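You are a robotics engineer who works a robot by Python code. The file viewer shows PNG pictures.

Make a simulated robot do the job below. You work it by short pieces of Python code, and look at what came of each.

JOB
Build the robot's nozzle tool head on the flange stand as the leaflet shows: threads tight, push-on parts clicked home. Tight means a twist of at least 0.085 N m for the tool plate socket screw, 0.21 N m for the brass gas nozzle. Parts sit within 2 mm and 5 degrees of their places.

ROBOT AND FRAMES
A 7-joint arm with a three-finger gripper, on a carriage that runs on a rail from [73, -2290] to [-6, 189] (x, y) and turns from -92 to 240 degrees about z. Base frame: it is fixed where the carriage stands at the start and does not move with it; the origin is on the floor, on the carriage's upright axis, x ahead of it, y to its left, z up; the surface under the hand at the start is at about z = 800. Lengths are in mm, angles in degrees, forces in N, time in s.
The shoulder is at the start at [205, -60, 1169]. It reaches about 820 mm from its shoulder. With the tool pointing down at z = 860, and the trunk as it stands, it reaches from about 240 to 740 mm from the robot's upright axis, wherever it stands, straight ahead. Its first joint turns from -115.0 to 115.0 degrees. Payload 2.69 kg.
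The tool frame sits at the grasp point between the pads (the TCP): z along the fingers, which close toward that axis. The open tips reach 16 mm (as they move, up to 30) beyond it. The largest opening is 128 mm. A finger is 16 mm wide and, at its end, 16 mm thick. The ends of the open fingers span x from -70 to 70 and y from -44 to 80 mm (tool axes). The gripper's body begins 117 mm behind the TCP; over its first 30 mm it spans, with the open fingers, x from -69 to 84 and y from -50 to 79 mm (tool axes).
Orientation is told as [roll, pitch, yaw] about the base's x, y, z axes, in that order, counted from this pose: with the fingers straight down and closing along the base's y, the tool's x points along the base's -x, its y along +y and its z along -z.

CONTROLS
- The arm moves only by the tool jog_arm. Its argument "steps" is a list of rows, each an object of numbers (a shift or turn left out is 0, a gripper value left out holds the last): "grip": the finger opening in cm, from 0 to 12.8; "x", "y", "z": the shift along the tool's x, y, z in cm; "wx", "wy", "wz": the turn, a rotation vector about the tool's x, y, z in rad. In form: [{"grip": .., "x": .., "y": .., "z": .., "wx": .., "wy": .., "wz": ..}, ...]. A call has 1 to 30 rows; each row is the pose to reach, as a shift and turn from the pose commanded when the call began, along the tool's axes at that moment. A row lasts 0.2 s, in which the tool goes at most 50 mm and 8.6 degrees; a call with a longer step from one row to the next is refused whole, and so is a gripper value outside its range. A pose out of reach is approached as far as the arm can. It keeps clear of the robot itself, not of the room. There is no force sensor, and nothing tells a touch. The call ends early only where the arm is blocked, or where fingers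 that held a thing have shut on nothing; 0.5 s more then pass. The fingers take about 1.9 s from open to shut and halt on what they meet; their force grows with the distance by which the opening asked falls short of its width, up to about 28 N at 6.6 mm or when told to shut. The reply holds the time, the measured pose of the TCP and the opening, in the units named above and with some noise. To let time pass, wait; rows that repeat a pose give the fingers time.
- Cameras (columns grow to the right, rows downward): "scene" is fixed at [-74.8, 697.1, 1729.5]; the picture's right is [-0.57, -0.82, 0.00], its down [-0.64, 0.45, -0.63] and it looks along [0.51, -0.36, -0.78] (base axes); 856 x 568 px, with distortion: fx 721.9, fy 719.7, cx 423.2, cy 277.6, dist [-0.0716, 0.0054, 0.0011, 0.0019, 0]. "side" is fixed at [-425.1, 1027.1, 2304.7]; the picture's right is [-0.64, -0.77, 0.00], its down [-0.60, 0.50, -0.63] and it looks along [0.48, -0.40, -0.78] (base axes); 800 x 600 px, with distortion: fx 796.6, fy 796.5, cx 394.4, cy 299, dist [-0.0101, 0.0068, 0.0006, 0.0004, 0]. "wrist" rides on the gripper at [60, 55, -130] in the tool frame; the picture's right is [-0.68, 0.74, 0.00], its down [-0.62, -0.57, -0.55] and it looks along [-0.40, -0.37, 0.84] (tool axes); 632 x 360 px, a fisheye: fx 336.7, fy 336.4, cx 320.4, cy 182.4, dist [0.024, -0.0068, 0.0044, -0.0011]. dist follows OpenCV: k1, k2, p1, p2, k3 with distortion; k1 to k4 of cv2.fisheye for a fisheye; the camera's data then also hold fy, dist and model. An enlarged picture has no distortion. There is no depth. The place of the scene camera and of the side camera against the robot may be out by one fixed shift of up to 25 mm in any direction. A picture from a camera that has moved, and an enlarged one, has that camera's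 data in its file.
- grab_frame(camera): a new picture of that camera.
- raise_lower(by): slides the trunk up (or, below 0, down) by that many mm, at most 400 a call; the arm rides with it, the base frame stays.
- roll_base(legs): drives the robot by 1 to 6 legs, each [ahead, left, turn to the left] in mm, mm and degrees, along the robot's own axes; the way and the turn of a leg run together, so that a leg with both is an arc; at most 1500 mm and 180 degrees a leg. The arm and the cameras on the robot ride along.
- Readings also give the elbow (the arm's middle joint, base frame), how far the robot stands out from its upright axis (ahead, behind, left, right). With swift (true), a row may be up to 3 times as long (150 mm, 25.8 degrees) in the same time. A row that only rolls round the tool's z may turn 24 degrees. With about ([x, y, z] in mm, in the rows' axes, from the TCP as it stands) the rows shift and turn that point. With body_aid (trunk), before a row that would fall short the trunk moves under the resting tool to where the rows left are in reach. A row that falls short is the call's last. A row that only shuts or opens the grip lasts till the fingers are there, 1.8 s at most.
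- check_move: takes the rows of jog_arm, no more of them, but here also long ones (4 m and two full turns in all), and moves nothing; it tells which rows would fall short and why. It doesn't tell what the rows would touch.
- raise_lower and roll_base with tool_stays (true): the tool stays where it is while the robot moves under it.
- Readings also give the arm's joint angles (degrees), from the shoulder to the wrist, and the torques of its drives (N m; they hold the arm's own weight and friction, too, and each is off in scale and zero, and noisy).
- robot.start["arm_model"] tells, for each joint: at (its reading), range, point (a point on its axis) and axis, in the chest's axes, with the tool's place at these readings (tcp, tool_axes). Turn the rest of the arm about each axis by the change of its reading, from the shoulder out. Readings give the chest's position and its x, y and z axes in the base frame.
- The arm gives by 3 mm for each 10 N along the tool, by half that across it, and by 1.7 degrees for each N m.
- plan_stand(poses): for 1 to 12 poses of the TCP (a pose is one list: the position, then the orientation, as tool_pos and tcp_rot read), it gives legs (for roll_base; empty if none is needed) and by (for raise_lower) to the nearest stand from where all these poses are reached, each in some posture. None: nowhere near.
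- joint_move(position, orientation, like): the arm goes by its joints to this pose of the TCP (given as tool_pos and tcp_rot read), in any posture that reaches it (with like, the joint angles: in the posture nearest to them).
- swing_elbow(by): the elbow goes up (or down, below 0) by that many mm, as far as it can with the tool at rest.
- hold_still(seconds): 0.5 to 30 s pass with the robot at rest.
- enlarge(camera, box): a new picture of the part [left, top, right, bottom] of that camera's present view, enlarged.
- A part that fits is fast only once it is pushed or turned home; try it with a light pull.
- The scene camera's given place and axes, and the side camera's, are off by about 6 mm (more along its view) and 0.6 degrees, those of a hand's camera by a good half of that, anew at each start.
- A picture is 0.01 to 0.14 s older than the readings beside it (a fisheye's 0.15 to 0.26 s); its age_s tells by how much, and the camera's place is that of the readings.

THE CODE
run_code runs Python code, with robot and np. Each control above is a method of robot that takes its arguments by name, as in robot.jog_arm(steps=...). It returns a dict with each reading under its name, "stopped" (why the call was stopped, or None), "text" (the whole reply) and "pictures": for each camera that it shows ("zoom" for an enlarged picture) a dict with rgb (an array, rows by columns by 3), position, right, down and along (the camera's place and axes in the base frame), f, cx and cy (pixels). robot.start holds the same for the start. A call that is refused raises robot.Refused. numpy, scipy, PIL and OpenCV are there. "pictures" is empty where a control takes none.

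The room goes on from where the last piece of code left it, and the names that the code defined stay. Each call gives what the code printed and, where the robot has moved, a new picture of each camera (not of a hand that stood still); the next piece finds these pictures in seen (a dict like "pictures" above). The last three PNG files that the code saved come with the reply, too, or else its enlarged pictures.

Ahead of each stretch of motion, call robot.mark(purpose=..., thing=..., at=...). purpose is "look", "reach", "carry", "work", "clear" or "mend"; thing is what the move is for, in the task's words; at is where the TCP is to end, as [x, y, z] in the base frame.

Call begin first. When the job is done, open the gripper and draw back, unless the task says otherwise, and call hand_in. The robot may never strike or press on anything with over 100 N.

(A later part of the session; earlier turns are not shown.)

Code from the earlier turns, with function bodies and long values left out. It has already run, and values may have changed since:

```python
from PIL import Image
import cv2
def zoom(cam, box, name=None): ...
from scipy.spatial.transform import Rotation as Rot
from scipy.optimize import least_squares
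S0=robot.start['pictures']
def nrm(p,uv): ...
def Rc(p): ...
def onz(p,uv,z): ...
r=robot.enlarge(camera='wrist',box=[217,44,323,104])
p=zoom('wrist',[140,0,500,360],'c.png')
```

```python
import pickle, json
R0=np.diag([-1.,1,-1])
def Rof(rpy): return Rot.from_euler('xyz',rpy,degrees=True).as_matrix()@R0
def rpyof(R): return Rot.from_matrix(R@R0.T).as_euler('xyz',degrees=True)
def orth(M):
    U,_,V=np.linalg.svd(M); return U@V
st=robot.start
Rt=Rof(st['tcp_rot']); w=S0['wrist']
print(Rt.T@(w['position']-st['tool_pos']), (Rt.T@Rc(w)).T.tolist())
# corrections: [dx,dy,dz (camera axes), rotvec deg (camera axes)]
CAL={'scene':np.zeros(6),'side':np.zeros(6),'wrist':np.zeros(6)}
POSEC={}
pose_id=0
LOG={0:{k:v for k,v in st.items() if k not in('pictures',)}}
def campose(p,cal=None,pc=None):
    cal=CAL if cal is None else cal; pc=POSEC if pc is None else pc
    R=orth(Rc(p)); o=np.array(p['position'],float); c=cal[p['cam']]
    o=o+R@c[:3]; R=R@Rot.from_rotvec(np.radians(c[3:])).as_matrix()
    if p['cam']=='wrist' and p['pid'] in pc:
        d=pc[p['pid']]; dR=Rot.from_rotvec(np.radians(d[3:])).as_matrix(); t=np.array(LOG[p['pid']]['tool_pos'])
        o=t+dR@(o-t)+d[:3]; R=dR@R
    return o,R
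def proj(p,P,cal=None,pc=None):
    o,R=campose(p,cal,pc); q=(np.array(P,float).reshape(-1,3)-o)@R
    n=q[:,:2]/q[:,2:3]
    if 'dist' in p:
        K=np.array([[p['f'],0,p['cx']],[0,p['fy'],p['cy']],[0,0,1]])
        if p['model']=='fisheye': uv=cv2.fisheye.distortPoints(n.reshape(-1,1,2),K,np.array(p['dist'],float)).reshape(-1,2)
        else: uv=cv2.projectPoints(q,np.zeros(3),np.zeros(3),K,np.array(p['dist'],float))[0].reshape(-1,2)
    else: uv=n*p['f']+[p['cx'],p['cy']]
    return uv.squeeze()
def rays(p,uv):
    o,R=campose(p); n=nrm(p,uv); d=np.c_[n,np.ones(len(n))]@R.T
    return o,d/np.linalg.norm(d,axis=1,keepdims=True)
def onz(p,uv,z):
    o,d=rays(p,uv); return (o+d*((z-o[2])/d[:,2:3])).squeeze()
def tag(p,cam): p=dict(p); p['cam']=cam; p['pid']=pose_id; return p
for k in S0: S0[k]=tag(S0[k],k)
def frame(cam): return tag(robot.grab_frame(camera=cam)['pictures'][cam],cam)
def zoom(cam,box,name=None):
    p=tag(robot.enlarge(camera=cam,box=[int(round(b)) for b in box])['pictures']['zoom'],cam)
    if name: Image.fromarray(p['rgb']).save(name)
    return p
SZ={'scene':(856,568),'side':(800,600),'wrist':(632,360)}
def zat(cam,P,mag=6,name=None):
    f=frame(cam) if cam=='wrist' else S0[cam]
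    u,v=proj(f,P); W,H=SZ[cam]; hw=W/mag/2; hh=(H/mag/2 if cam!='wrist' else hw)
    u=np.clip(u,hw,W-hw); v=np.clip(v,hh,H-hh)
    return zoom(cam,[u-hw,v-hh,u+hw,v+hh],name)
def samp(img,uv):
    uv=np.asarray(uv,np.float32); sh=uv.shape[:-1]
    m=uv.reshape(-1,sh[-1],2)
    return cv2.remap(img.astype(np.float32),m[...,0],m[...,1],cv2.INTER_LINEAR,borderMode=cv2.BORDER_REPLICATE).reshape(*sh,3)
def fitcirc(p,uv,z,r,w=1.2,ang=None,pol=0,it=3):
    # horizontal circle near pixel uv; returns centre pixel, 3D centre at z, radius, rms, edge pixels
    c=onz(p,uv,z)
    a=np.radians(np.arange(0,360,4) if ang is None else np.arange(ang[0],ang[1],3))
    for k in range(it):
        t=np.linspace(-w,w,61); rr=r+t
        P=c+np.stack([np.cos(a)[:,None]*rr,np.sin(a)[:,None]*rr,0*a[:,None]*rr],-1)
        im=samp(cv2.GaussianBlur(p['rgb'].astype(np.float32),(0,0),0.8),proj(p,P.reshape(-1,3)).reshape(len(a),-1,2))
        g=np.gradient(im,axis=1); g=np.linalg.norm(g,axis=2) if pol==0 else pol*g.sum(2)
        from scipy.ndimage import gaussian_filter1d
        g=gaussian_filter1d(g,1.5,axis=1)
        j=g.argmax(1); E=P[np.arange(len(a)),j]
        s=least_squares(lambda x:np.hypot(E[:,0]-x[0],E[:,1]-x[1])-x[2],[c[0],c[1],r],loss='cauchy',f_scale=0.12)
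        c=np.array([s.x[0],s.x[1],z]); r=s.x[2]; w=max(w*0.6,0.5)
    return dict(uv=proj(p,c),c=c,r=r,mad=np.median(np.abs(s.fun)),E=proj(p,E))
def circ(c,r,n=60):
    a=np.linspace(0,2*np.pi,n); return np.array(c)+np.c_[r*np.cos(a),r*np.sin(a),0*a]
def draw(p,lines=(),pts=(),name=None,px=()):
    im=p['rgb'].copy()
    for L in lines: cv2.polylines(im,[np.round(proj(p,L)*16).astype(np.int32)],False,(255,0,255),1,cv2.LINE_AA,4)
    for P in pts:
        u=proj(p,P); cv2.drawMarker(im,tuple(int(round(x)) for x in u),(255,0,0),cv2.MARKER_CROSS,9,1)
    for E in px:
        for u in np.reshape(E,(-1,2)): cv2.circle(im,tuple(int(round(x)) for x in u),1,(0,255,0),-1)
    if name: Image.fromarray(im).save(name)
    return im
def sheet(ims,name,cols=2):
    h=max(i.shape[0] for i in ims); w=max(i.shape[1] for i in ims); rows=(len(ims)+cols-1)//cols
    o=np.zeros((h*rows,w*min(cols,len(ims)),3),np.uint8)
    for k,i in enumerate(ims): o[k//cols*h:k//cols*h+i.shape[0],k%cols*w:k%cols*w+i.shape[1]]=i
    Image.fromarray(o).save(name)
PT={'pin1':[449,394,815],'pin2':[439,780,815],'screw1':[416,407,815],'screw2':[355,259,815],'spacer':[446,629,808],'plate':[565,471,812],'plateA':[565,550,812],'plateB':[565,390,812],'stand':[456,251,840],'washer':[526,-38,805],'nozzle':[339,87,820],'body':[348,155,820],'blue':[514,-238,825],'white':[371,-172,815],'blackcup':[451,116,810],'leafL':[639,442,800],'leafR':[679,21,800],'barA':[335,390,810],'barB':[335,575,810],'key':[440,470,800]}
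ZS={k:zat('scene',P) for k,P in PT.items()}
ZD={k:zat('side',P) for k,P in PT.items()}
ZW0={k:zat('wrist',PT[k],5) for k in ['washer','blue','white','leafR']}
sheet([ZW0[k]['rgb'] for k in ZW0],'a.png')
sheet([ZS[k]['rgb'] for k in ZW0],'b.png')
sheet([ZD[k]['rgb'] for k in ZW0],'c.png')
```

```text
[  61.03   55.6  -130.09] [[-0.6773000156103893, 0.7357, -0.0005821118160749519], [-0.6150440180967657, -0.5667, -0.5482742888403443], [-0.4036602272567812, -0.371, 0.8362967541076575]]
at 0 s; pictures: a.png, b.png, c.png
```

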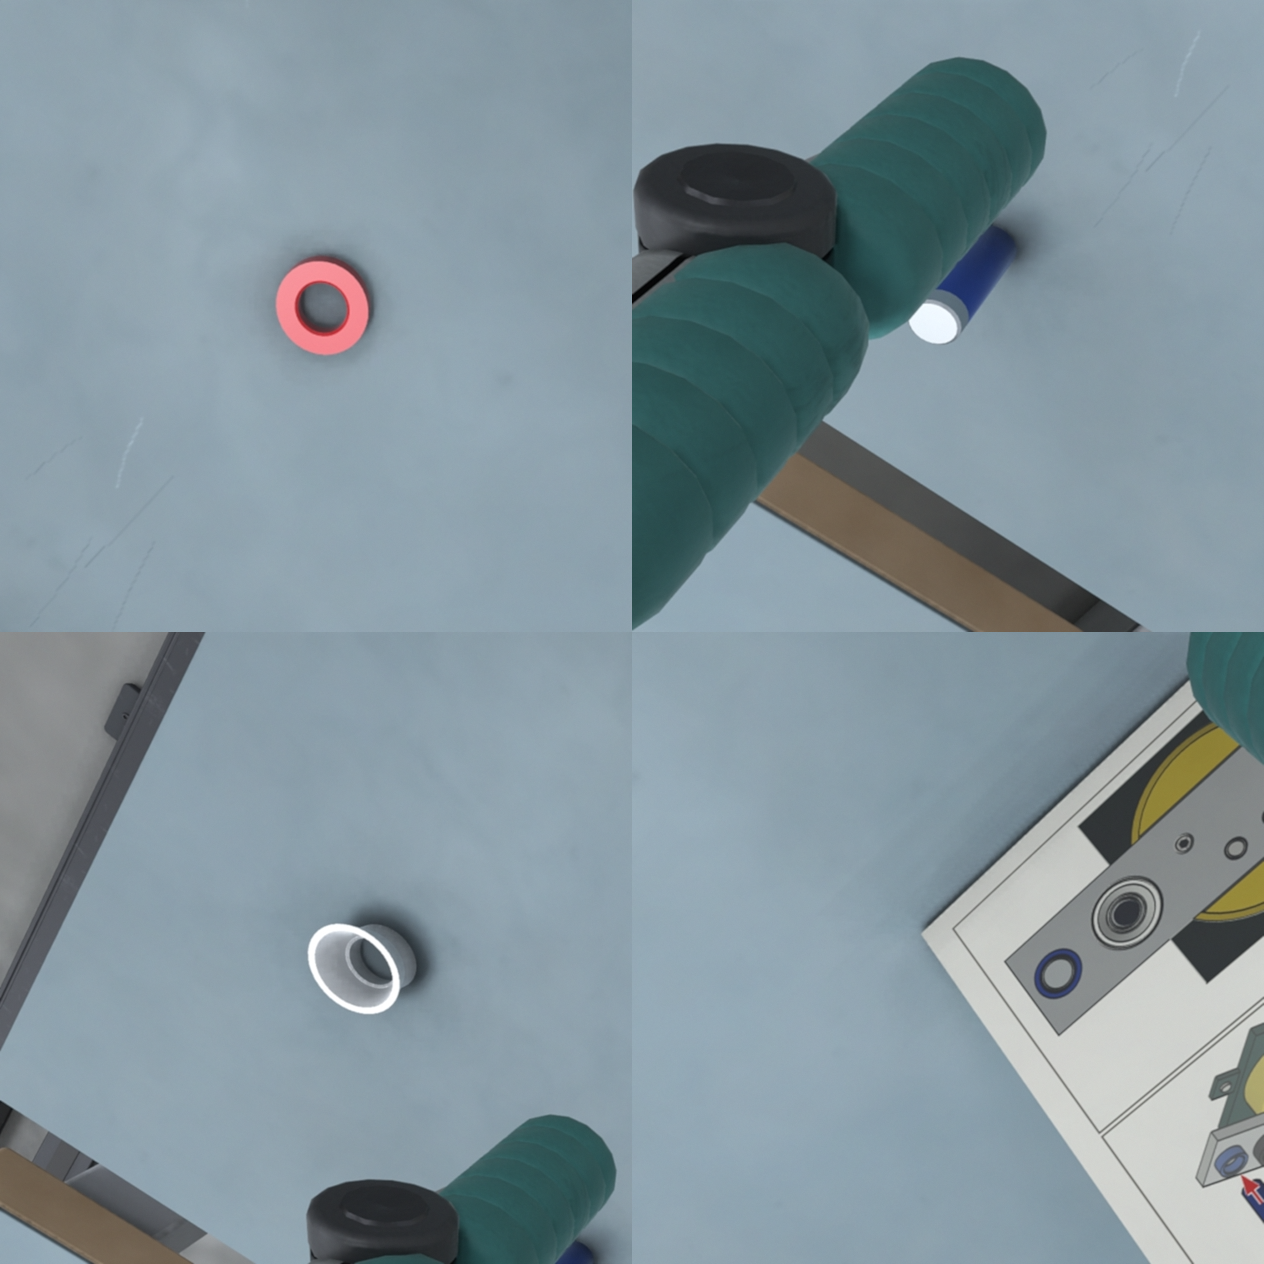

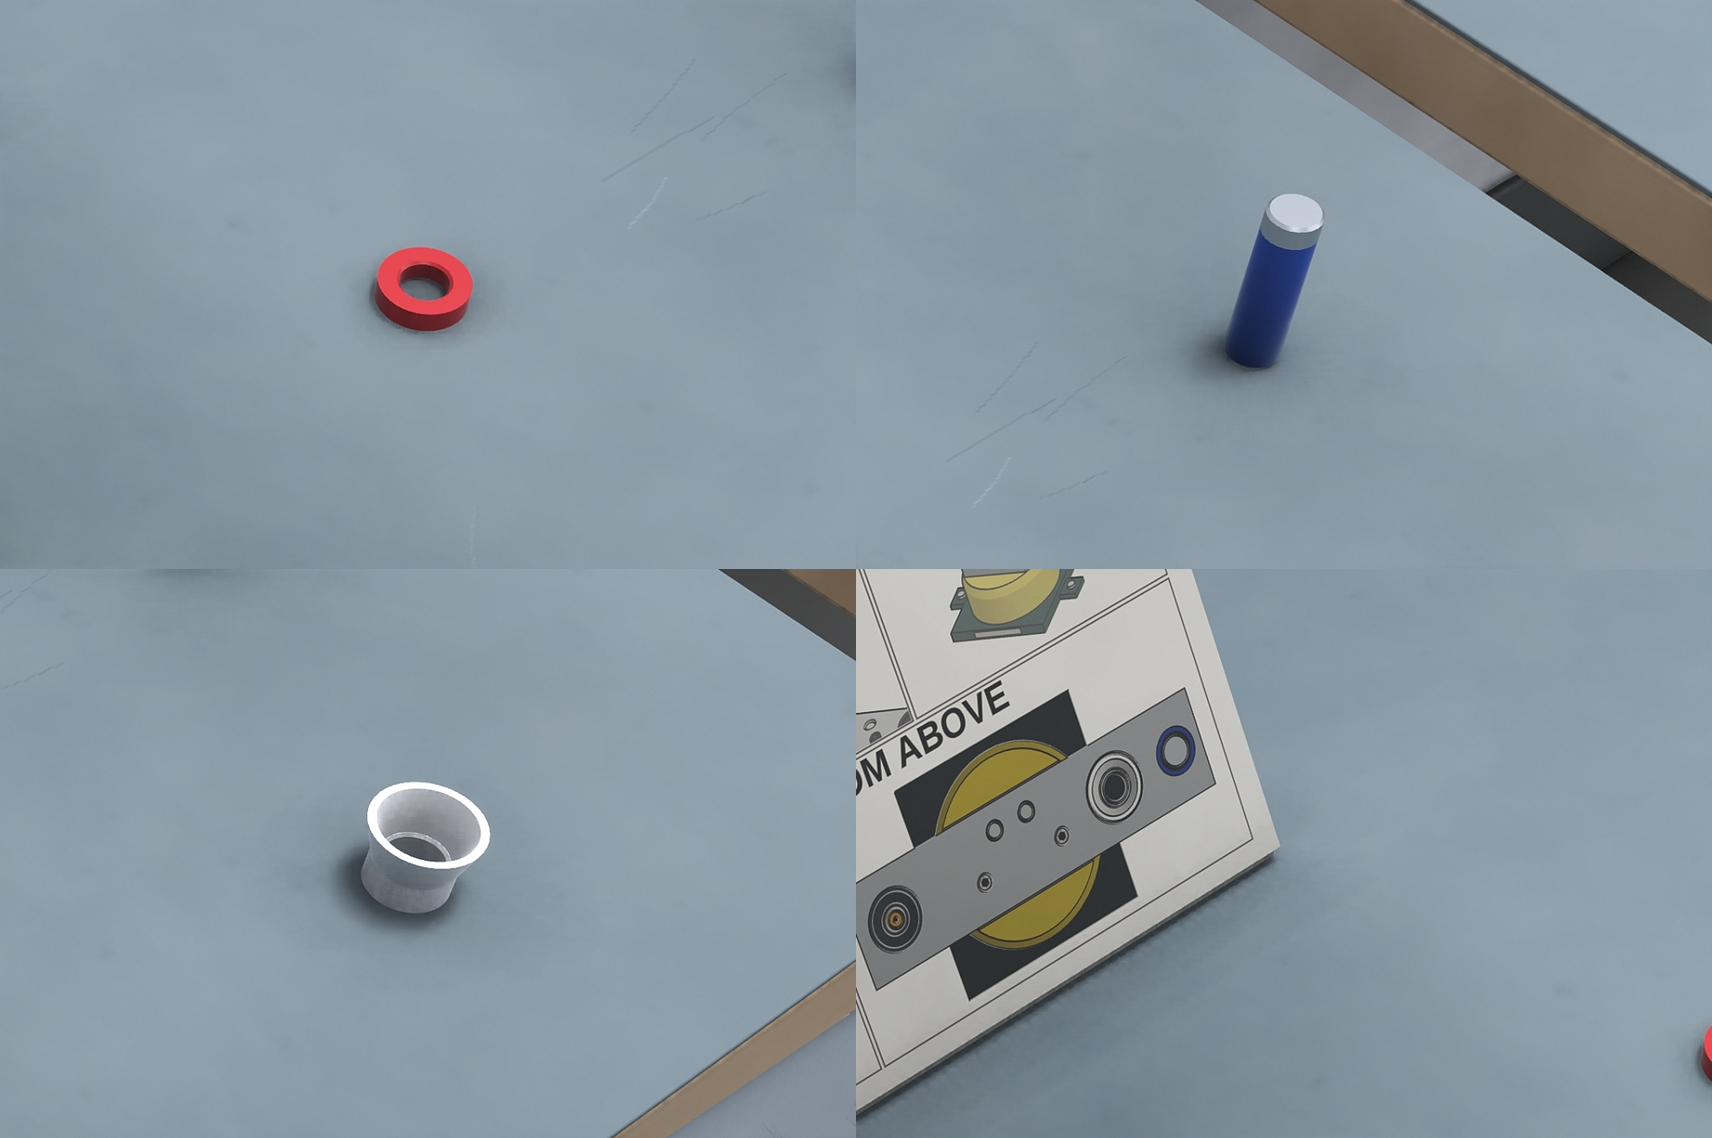

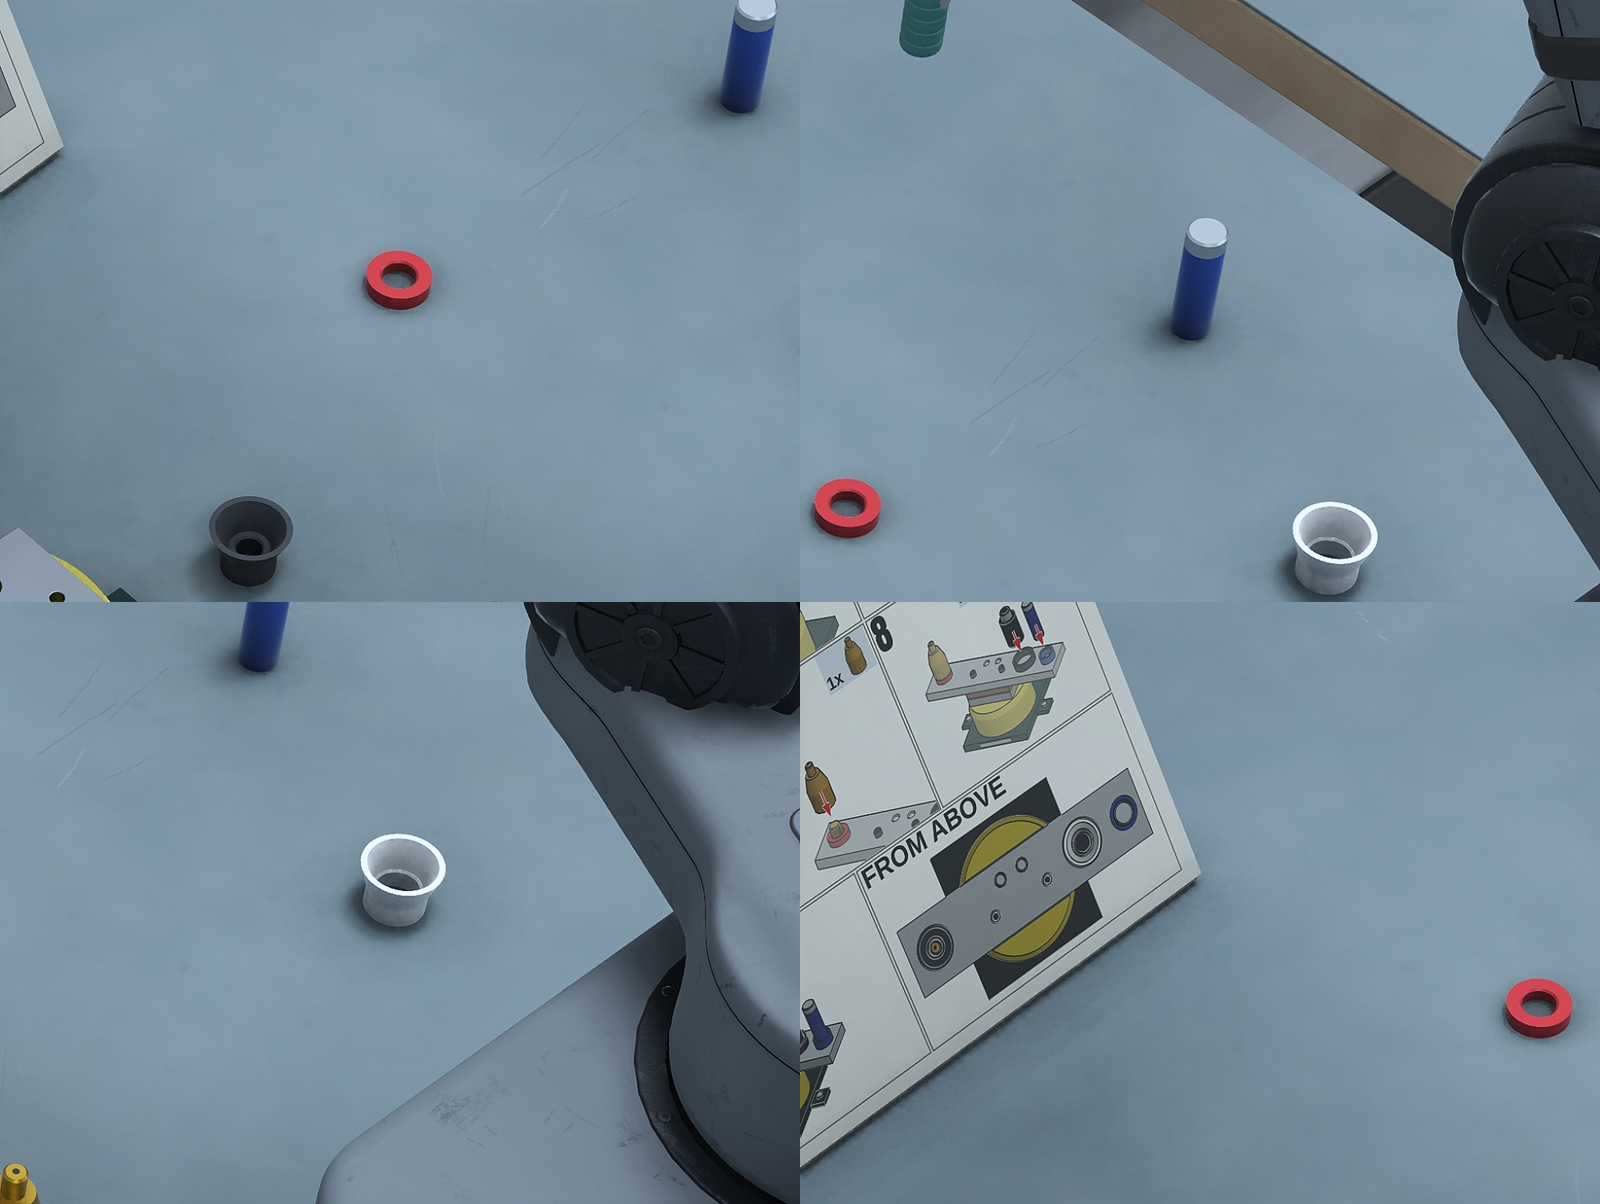

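```python
OBS=[]; X={}
def meta(p): return {k:v for k,v in p.items() if k!='rgb'}
def add(name,p,uv,s=0.7):
    global OBS
    OBS=[o for o in OBS if not(o[0]==name and o[1]['cam']==p['cam'] and (p['cam']!='wrist' or o[1]['pid']==p['pid']))]
    OBS.append((name,meta(p),np.array(uv,float),s))
def addc(name,p,uv,z,r,s=0.5,**k):
    f=fitcirc(p,uv,z,r,**k); add(name,p,f['uv'],s); print(name,p['cam'],p['pid'],f['uv'],f['c'],'r %.2f mad %.2f'%(f['r'],f['mad']))
    if name not in X: X[name]=f['c']
    return f
def addp(name,p,uv,z,s=1.2):
    add(name,p,uv,s)
    if name not in X: X[name]=onz(p,uv,z)
addc('washer',ZW0['washer'],(322,307),808,13,w=2);addc('washer',ZS['washer'],(425,281),808,13,w=2);addc('washer',ZD['washer'],(399,275),808,13,w=2)
addc('blue',ZW0['blue'],(933-632,322),856,7.3,pol=-1);addc('blue',ZS['blue'],(1296-856,211),856,7.3,pol=-1,w=.8);addc('blue',ZD['blue'],(1207-800,232),856,7.3,pol=-1,w=.8)
addc('white',ZW0['white'],(354,969-632),825,17,pol=-1,w=1.5);addc('white',ZS['white'],(429,825-569),825,17,pol=-1,w=1.5);addc('white',ZD['white'],(403,865-602),825,17,pol=-1,w=1.5)
for n,a,b,c,z in [('lfA',(954-632,929-632),(1252-856,839-569),(1181-800,870-602),810),('lfB',(1059-632,1035-632),(1185-856,688-569),(1129-800,768-602),850),('lfC',(1005-632,962-632),(1215-856,783-569),(1153-800,832-602),825),('lfD',(1078-632,827-632),(1138-856,896-569),(1102-800,916-602),812),('lfE',(1208-632,983-632),(1069-856,689-569),(1047-800,777-602),865)]:
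    addp(n,ZW0['leafR'],a,z);addp(n,ZS['leafR'],b,z);addp(n,ZD['leafR'],c,z)
EXTRA=[]
def BA(verbose=True):
    names=sorted({o[0] for o in OBS}); pids=sorted({o[1]['pid'] for o in OBS if o[1]['cam']=='wrist'})
    x0=np.r_[CAL['scene'],CAL['side'],CAL['wrist'],np.concatenate([POSEC.get(i,np.zeros(6)) for i in pids]),np.concatenate([X[n] for n in names])]
    groups={}
    for o in OBS: groups.setdefault((o[1]['cam'],o[1]['pid'] if o[1]['cam']=='wrist' else 0),[]).append(o)
    G=[(g[0][1],np.array([names.index(o[0]) for o in g]),np.array([nrm(o[1],o[2])[0] for o in g]),np.array([o[1]['f']/o[3] for o in g]),g) for g in groups.values()]
    n0=18+6*len(pids); Xi=x0[n0:].copy()
    def un(x): return {'scene':x[:6],'side':x[6:12],'wrist':x[12:18]},{i:x[18+6*k:24+6*k] for k,i in enumerate(pids)},x[n0:].reshape(-1,3)
    def f(x):
        cal,pc,P=un(x); r=[]
        for m,ix,n,wt,g in G:
            o,R=campose(m,cal,pc); q=(P[ix]-o)@R; e=((q[:,:2]/q[:,2:]-n)*wt[:,None]).ravel()
            r.append(np.sign(e)*np.sqrt(9*np.log1p(e*e/9)))
        r+= [cal['scene']/[15,15,18,.6,.6,.6],cal['side']/[15,15,18,.6,.6,.6],cal['wrist']/[2.5,2.5,3.5,.3,.3,.3]]
        r+= [pc[i]/PSIG for i in pids]+[(x[n0:]-Xi)/300]
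        D=dict(zip(names,P))
        r+= [np.atleast_1d(e(D,cal,pc)) for e in EXTRA]
        return np.concatenate(r)
    s=least_squares(f,x0,x_scale='jac',max_nfev=60)
    cal,pc,P=un(s.x); CAL.update(cal); POSEC.update(pc); X.update(dict(zip(names,P)))
    sd=np.sqrt(np.diag(np.linalg.inv(s.jac.T@s.jac))); global SD; SD=dict(zip(names,sd[n0:].reshape(-1,3)))
    for k,c in enumerate(['scene','side','wrist']): print(c,CAL[c],'sd',sd[6*k:6*k+6])
    for i in (pids if verbose else pids[-3:]): print('pose',i,POSEC[i])
    for m,ix,n,wt,g in G:
        for o in g:
            e=proj(o[1],X[o[0]])-o[2]
            if np.linalg.norm(e)>3.5*o[3]: print('  big',o[0],m['cam'],m['pid'],e)
    if verbose:
        for n in names: print(n,X[n],SD[n])
    print('cost',2*s.cost,'n',len(s.fun)-len(Xi)-len(x0))
PSIG=np.array([.4,.4,.4,.08,.08,.08])
BA()
sheet([ZS['stand']['rgb'],ZD['stand']['rgb']],'a.png')
```

```text
washer wrist 0 [321.67 308.23] [515.51 -31.8  808.  ] r 13.97 mad 0.05
washer scene 0 [424.58 280.17] [526.26 -37.13 808.  ] r 14.13 mad 0.06
washer side 0 [398.77 274.19] [535.77 -46.9  808.  ] r 14.26 mad 0.09
blue wrist 0 [300.69 323.37] [ 500.35 -226.27  856.  ] r 8.00 mad 0.10
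blue scene 0 [439.88 210.37] [ 515.6  -236.51  856.  ] r 8.14 mad 0.09
blue side 0 [407.41 230.29] [ 523.77 -247.27  856.  ] r 8.11 mad 0.13
white wrist 0 [353.64 337.46] [ 362.47 -163.23  825.  ] r 17.56 mad 0.06
white scene 0 [428.   255.51] [ 373.31 -172.78  825.  ] r 17.78 mad 0.05
white side 0 [402.85 262.18] [ 380.28 -181.69  825.  ] r 17.90 mad 0.07
scene [ 1.07  7.27 -1.91 -0.06  0.05  0.48] sd [5.88 7.03 8.48 0.29 0.27 0.27]
side [ 2.4   2.18  3.39 -0.49  0.04  0.07] sd [ 9.33  9.53 15.32  0.27  0.27  0.27]
wrist [ 0.12  0.25 -0.12 -0.07 -0.02 -0.12] sd [2.46 2.47 3.47 0.27 0.26 0.25]
pose 0 [ 0.01 -0.    0.   -0.01  0.    0.01]
blue [ 501.21 -228.88  854.66] [3.79 5.1  5.88]
lfA [671.56  33.9  806.59] [4.22 3.61 6.1 ]
lfB [697.04  43.47 854.82] [4.27 3.49 5.78]
lfC [681.85  41.7  826.44] [4.23 3.55 5.96]
lfD [669.06  80.83 810.23] [4.16 3.48 6.04]
lfE [702.45  84.45 871.07] [4.24 3.37 5.64]
washer [516.42 -34.26 802.96] [3.63 3.79 5.98]
white [ 361.75 -167.45  820.59] [3.69 4.6  5.99]
cost 4.3014471594264725 n 24
at 0 s; pictures: a.png
```

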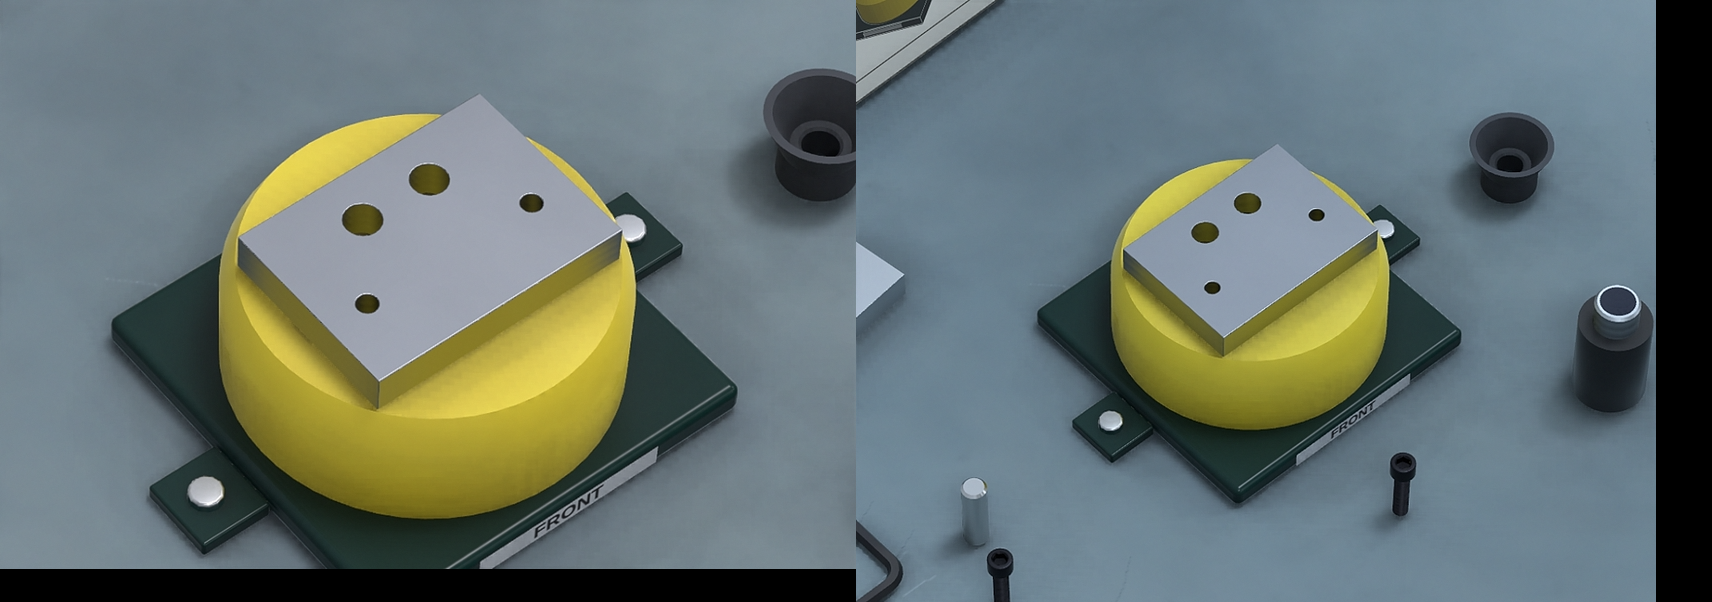

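```python
sheet([ZS[k]['rgb'] for k in ['pin1','pin2','screw2','spacer']],'a.png')
sheet([ZS[k]['rgb'] for k in ['plateA','plateB','barA','barB']],'b.png')
sheet([ZS[k]['rgb'] for k in ['nozzle','blackcup','plate','key']],'c.png')
```

```text
at 0 s; pictures: a.png, b.png, c.png
```

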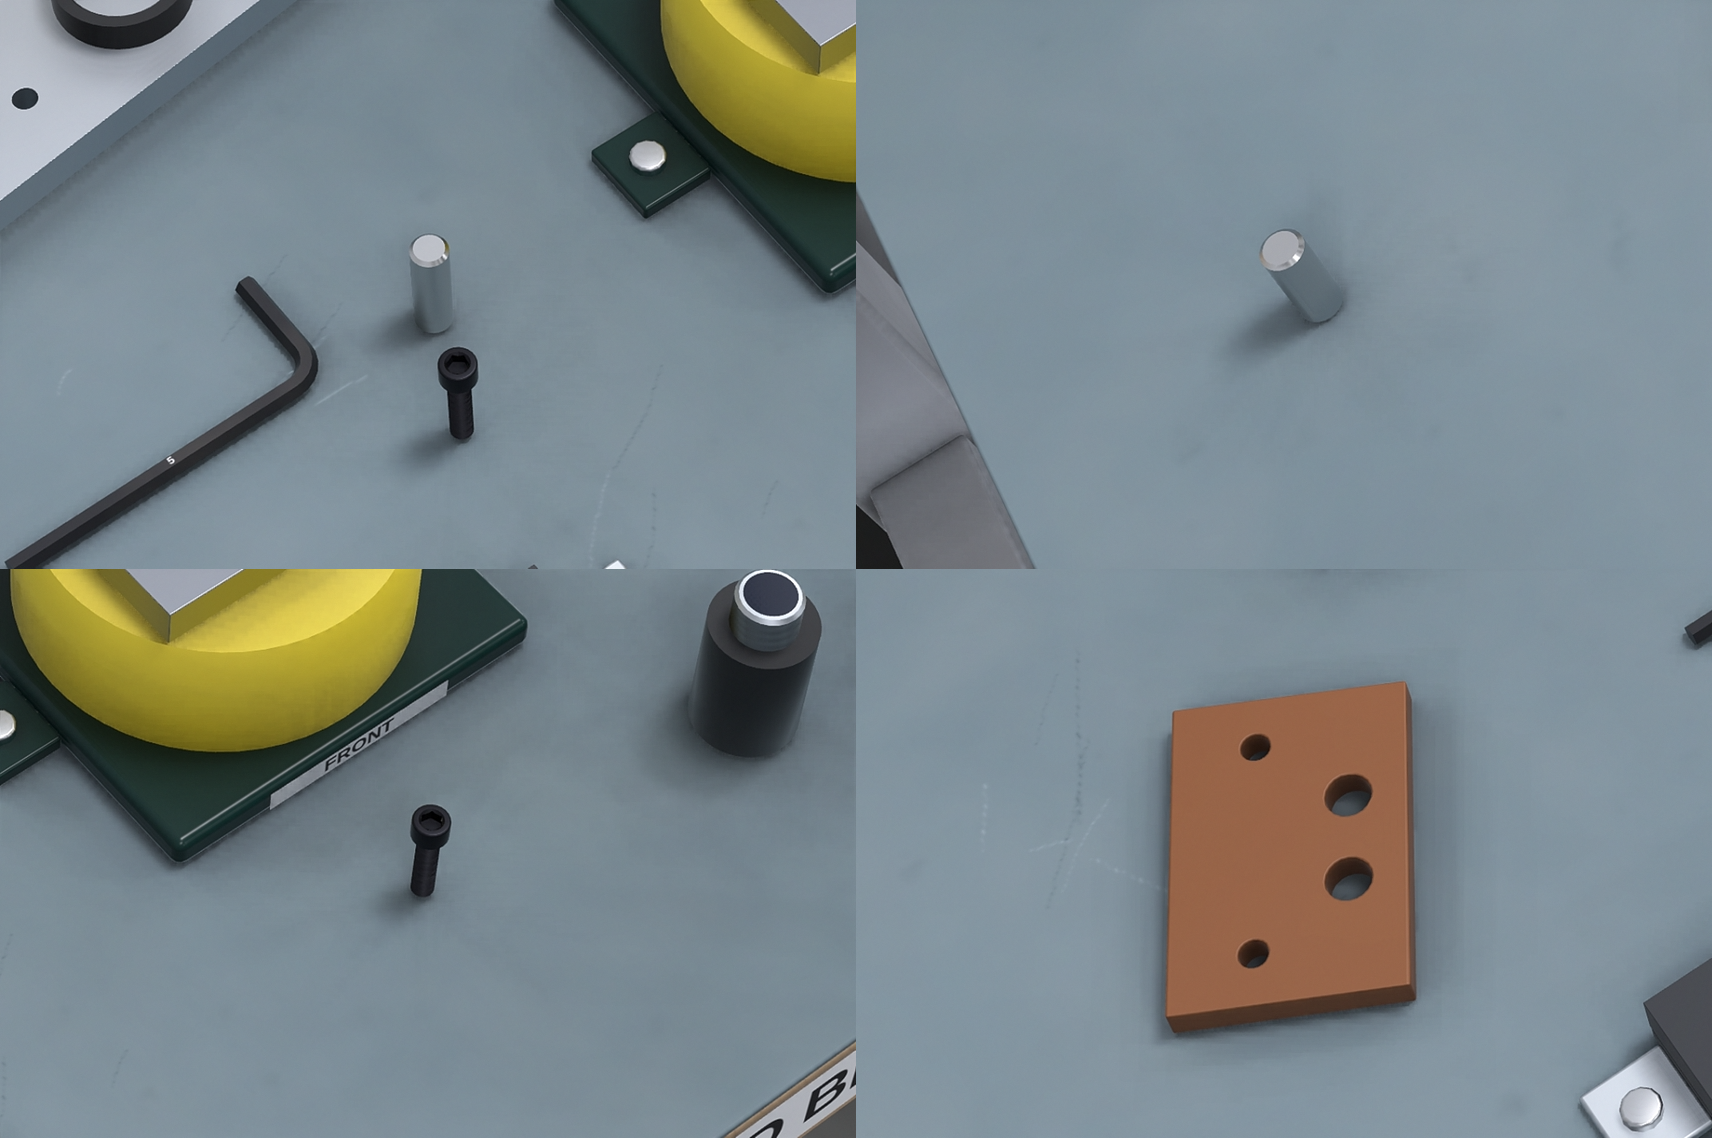

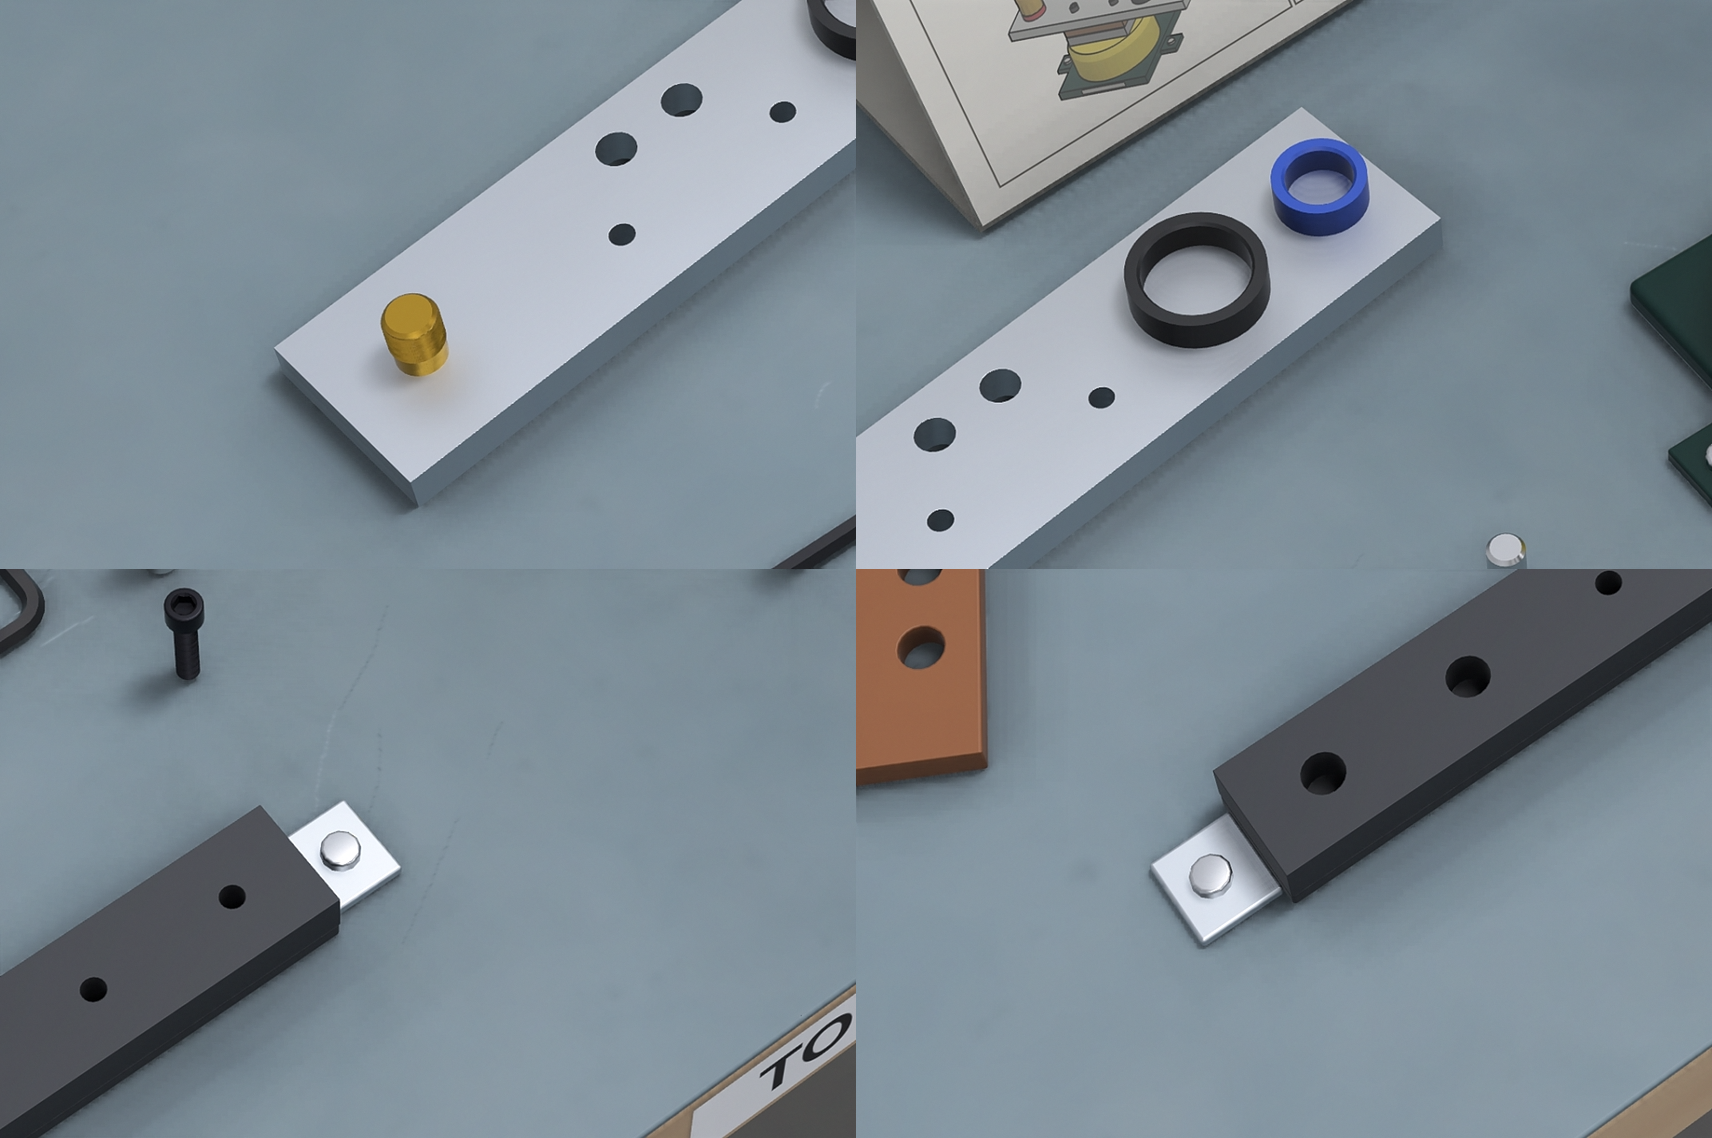

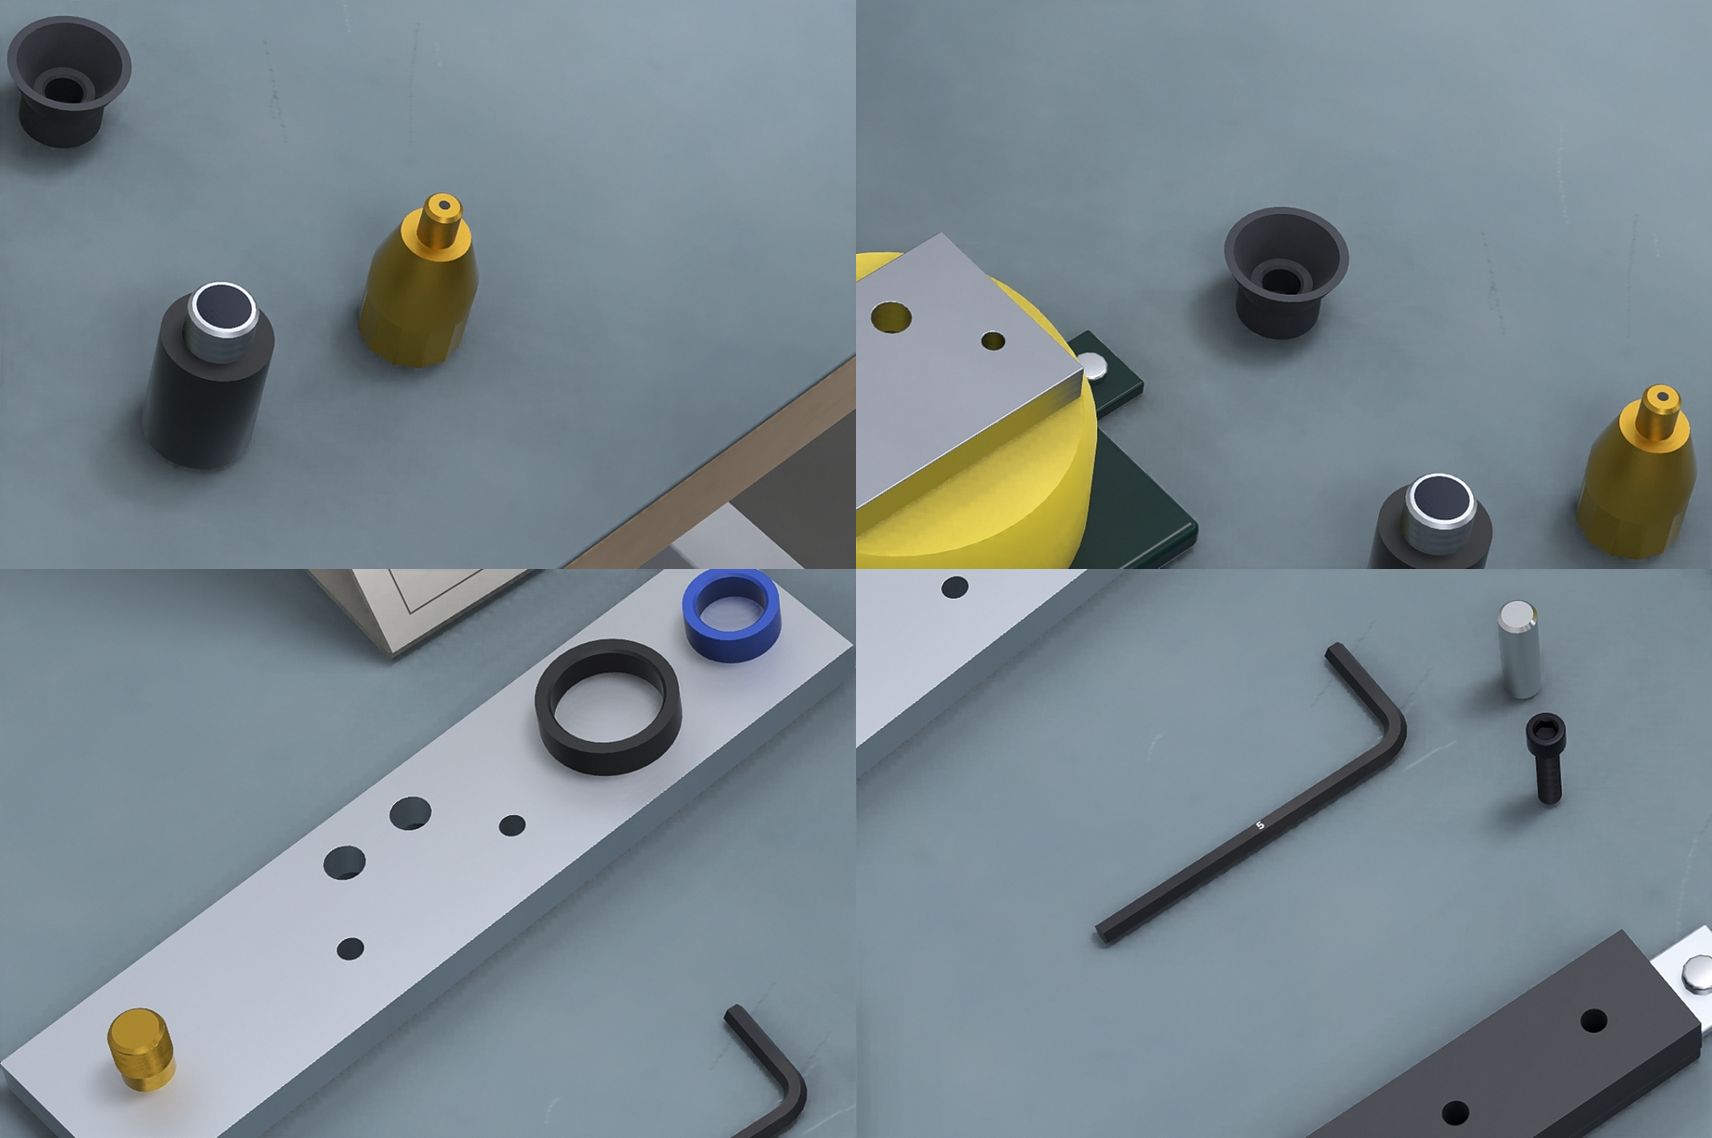

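```python
ZT=796.
def height(p,uvb,uvt,z=None):
    B=onz(p,uvb,ZT if z is None else z); o,d=rays(p,uvt); d=d[0]
    t=((B-o)[:2]@d[:2])/(d[:2]@d[:2]); return (o+t*d)[2]-B[2]
print('pin',height(ZS['pin1'],(433,318),(429,248)),'screw',height(ZS['pin1'],(462,430),(457,364)),'spacer',height(ZS['spacer'],(1173-856,1033-569),(1167-856,1017-569)),'plate',height(ZS['plateA'],(418,507),(411,482)),
 'nozzle',height(ZS['nozzle'],(412,323),(444,205)),'body',height(ZS['nozzle'],(200,423),(224,305)),'blackcup',height(ZS['blackcup'],(1277-856,305),(1287-856,254)),'white',height(ZS['white'],(407,876-569),(429,825-569)),'blue',height(ZS['blue'],(1252-856,348),(1296-856,211)),'washer',height(ZS['washer'],(424,331),(427,315)))
addc('pin1',ZS['pin1'],(429,248),ZT+30,4,w=.6,pol=-1);addc('pin2',ZS['pin2'],(1280-856,247),ZT+30,4,w=.6,pol=-1)
addc('scr1',ZS['pin1'],(457,365),ZT+31,5,ang=(-110,40),s=1);addc('scr2',ZS['screw2'],(431,821-569),ZT+31,5,ang=(-120,30),s=1)
for n,a,b,r in [('sD1',(362,219),(1205-856,232),5.4),('sD2',(429,179),(1247-856,203),5.4),('sS1',(367,303),(1212-856,288),3.1),('sS2',(531,203),(1316-856,215),3.1)]:
    addc(n,ZS['stand'],a,ZT+64,r);addc(n,ZD['stand'],b,ZT+64,r)
for n,a,r in [('bD1',(1348,795),5.5),('bD2',(1348,878),5.5),('bS1',(1255,747),3.5),('bS2',(1253,953),3.5)]:
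    addc(n,ZS['spacer'],np.array(a)-[856,569],ZT+8,r)
C=onz(ZS['spacer'],np.array([(1173,712),(1406,681),(1410,984),(1167,1017)])-[856,569],ZT+8); print(C,np.linalg.norm(C-np.roll(C,1,0),axis=1))
for n,a,r in [('pD1',(616,149),5.4),('pD2',(681,100),5.4),('pS1',(622,234),3.3),('pS2',(783,112),3.3)]:
    addc(n,ZS['plateA'],a,ZT+12,r)
addp('pC1',ZS['plateA'],(274.5,348.5),ZT+12);addp('pC2',ZS['plateA'],(411,482),ZT+12);addp('pC3',ZS['plateB'],(1441-856,218),ZT+12);addp('pC4',ZS['plateB'],(1301-856,107),ZT+12)
C=np.array([X['pC%d'%i] for i in (1,2,3,4)]); print(C,np.linalg.norm(C-np.roll(C,1,0),axis=1))
addc('stud',ZS['plateA'],(409,315),ZT+32,6,w=.6)
addc('ringB',ZS['plateB'],(1319-856,175),ZT+22,13.5,ang=(-100,40)); addc('ringK',ZS['plateB'],(1196-856,268),ZT+22,19.5,ang=(-100,40))
addc('bar1',ZS['barA'],(232,896-569),ZT+15,3.2);addc('bar2',ZS['barA'],(93,989-569),ZT+15,3.2);addc('bar3',ZS['barB'],(1468-856,676-569),ZT+15,5.2);addc('bar4',ZS['barB'],(1323-856,773-569),ZT+15,5.2)
addc('nozzle',ZS['nozzle'],(444,205),ZT+55,1.5,w=.6);addc('body',ZS['nozzle'],(224,305),ZT+52,7,pol=1);addc('cup',ZS['blackcup'],(1287-856,254),ZT+22,17,ang=(-140,40))
addp('lfF',ZS['plateB'],(1001-856,186),ZT+10)
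sheet([ZD[k]['rgb'] for k in ['plate','barB']],'a.png'); sheet([ZD[k]['rgb'][200:400,300:500] for k in ['pin2','nozzle']],'b.png')
```

```text
pin 32.18147292696892 screw 30.994772101775993 spacer 8.2525037455257 plate 11.79250871479212 nozzle 51.380016377770175 body 51.94465928563898 blackcup 22.298446332548224 white 22.33906488955722 blue 57.44510307437861 washer 6.785515624745358
pin1 scene 0 [428.52 247.86] [443.19 396.58 826.  ] r 4.04 mad 0.04
pin2 scene 0 [424.15 247.44] [437.14 781.07 826.  ] r 4.05 mad 0.04
scr1 scene 0 [457.08 363.36] [410.05 410.08 827.  ] r 4.87 mad 0.03
scr2 scene 0 [431.08 251.2 ] [346.68 263.86 827.  ] r 4.89 mad 0.03
sD1 scene 0 [362.24 219.4 ] [461.01 266.64 860.  ] r 5.29 mad 0.04
sD1 side 0 [348.74 232.12] [461.51 266.91 860.  ] r 5.28 mad 0.07
sD2 scene 0 [428.83 179.12] [461.72 244.54 860.  ] r 5.31 mad 0.05
sD2 side 0 [391.09 202.96] [462.15 244.85 860.  ] r 5.28 mad 0.08
sS1 scene 0 [366.84 303.51] [438.4  282.04 860.  ] r 3.07 mad 0.05
sS1 side 0 [355.89 287.44] [438.85 282.37 860.  ] r 2.99 mad 0.07
sS2 scene 0 [531.17 202.68] [440.1  227.75 860.  ] r 3.05 mad 0.05
sS2 side 0 [460.22 214.66] [440.5  228.02 860.  ] r 3.03 mad 0.07
bD1 scene 0 [491.83 225.64] [446.66 613.76 804.  ] r 5.66 mad 0.06
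bD2 scene 0 [492.37 309.32] [426.84 623.82 804.  ] r 5.65 mad 0.05
bS1 scene 0 [399.04 177.98] [471.2  626.22 804.  ] r 3.61 mad 0.04
bS2 scene 0 [397.   384.46] [422.54 650.99 804.  ] r 3.62 mad 0.04
[[491.43 638.26 804.  ]
 [466.07 587.86 804.  ]
 [394.32 624.53 804.  ]
 [419.7  674.48 804.  ]] [80.35 56.43 80.58 56.03]
pD1 scene 0 [615.86 148.58] [569.92 492.85 808.  ] r 5.47 mad 0.05
pD2 scene 0 [681.27  99.67] [573.84 471.   808.  ] r 5.49 mad 0.04
pS1 scene 0 [621.7  234.21] [545.14 504.78 808.  ] r 3.45 mad 0.05
pS2 scene 0 [782.42 111.69] [554.87 451.12 808.  ] r 3.46 mad 0.05
[[565.48 593.66 808.  ]
 [510.2  583.44 808.  ]
 [553.41 345.27 808.  ]
 [609.01 355.56 808.  ]] [242.05  56.22 242.06  56.54]
stud scene 0 [407.97 312.49] [541.73 564.04 828.  ] r 6.00 mad 0.09
ringB scene 0 [462.26 174.67] [578.44 368.13 818.  ] r 12.97 mad 0.05
ringK scene 0 [339.3  267.62] [570.45 411.83 818.  ] r 19.08 mad 0.03
bar1 scene 0 [231.81 327.42] [343.64 441.29 811.  ] r 3.22 mad 0.03
bar2 scene 0 [ 93.06 420.11] [342.36 481.77 811.  ] r 3.22 mad 0.03
bar3 scene 0 [611.63 107.16] [341.21 522.2  811.  ] r 5.34 mad 0.04
bar4 scene 0 [466.85 203.94] [339.92 562.69 811.  ] r 5.33 mad 0.03
nozzle scene 0 [444.07 204.68] [330.37  93.13 851.  ] r 1.43 mad 0.04
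body scene 0 [223.74 306.12] [340.33 159.93 848.  ] r 7.01 mad 0.05
cup scene 0 [430.19 253.36] [442.82 119.77 818.  ] r 17.15 mad 0.04
at 0 s; pictures: a.png, b.png
```

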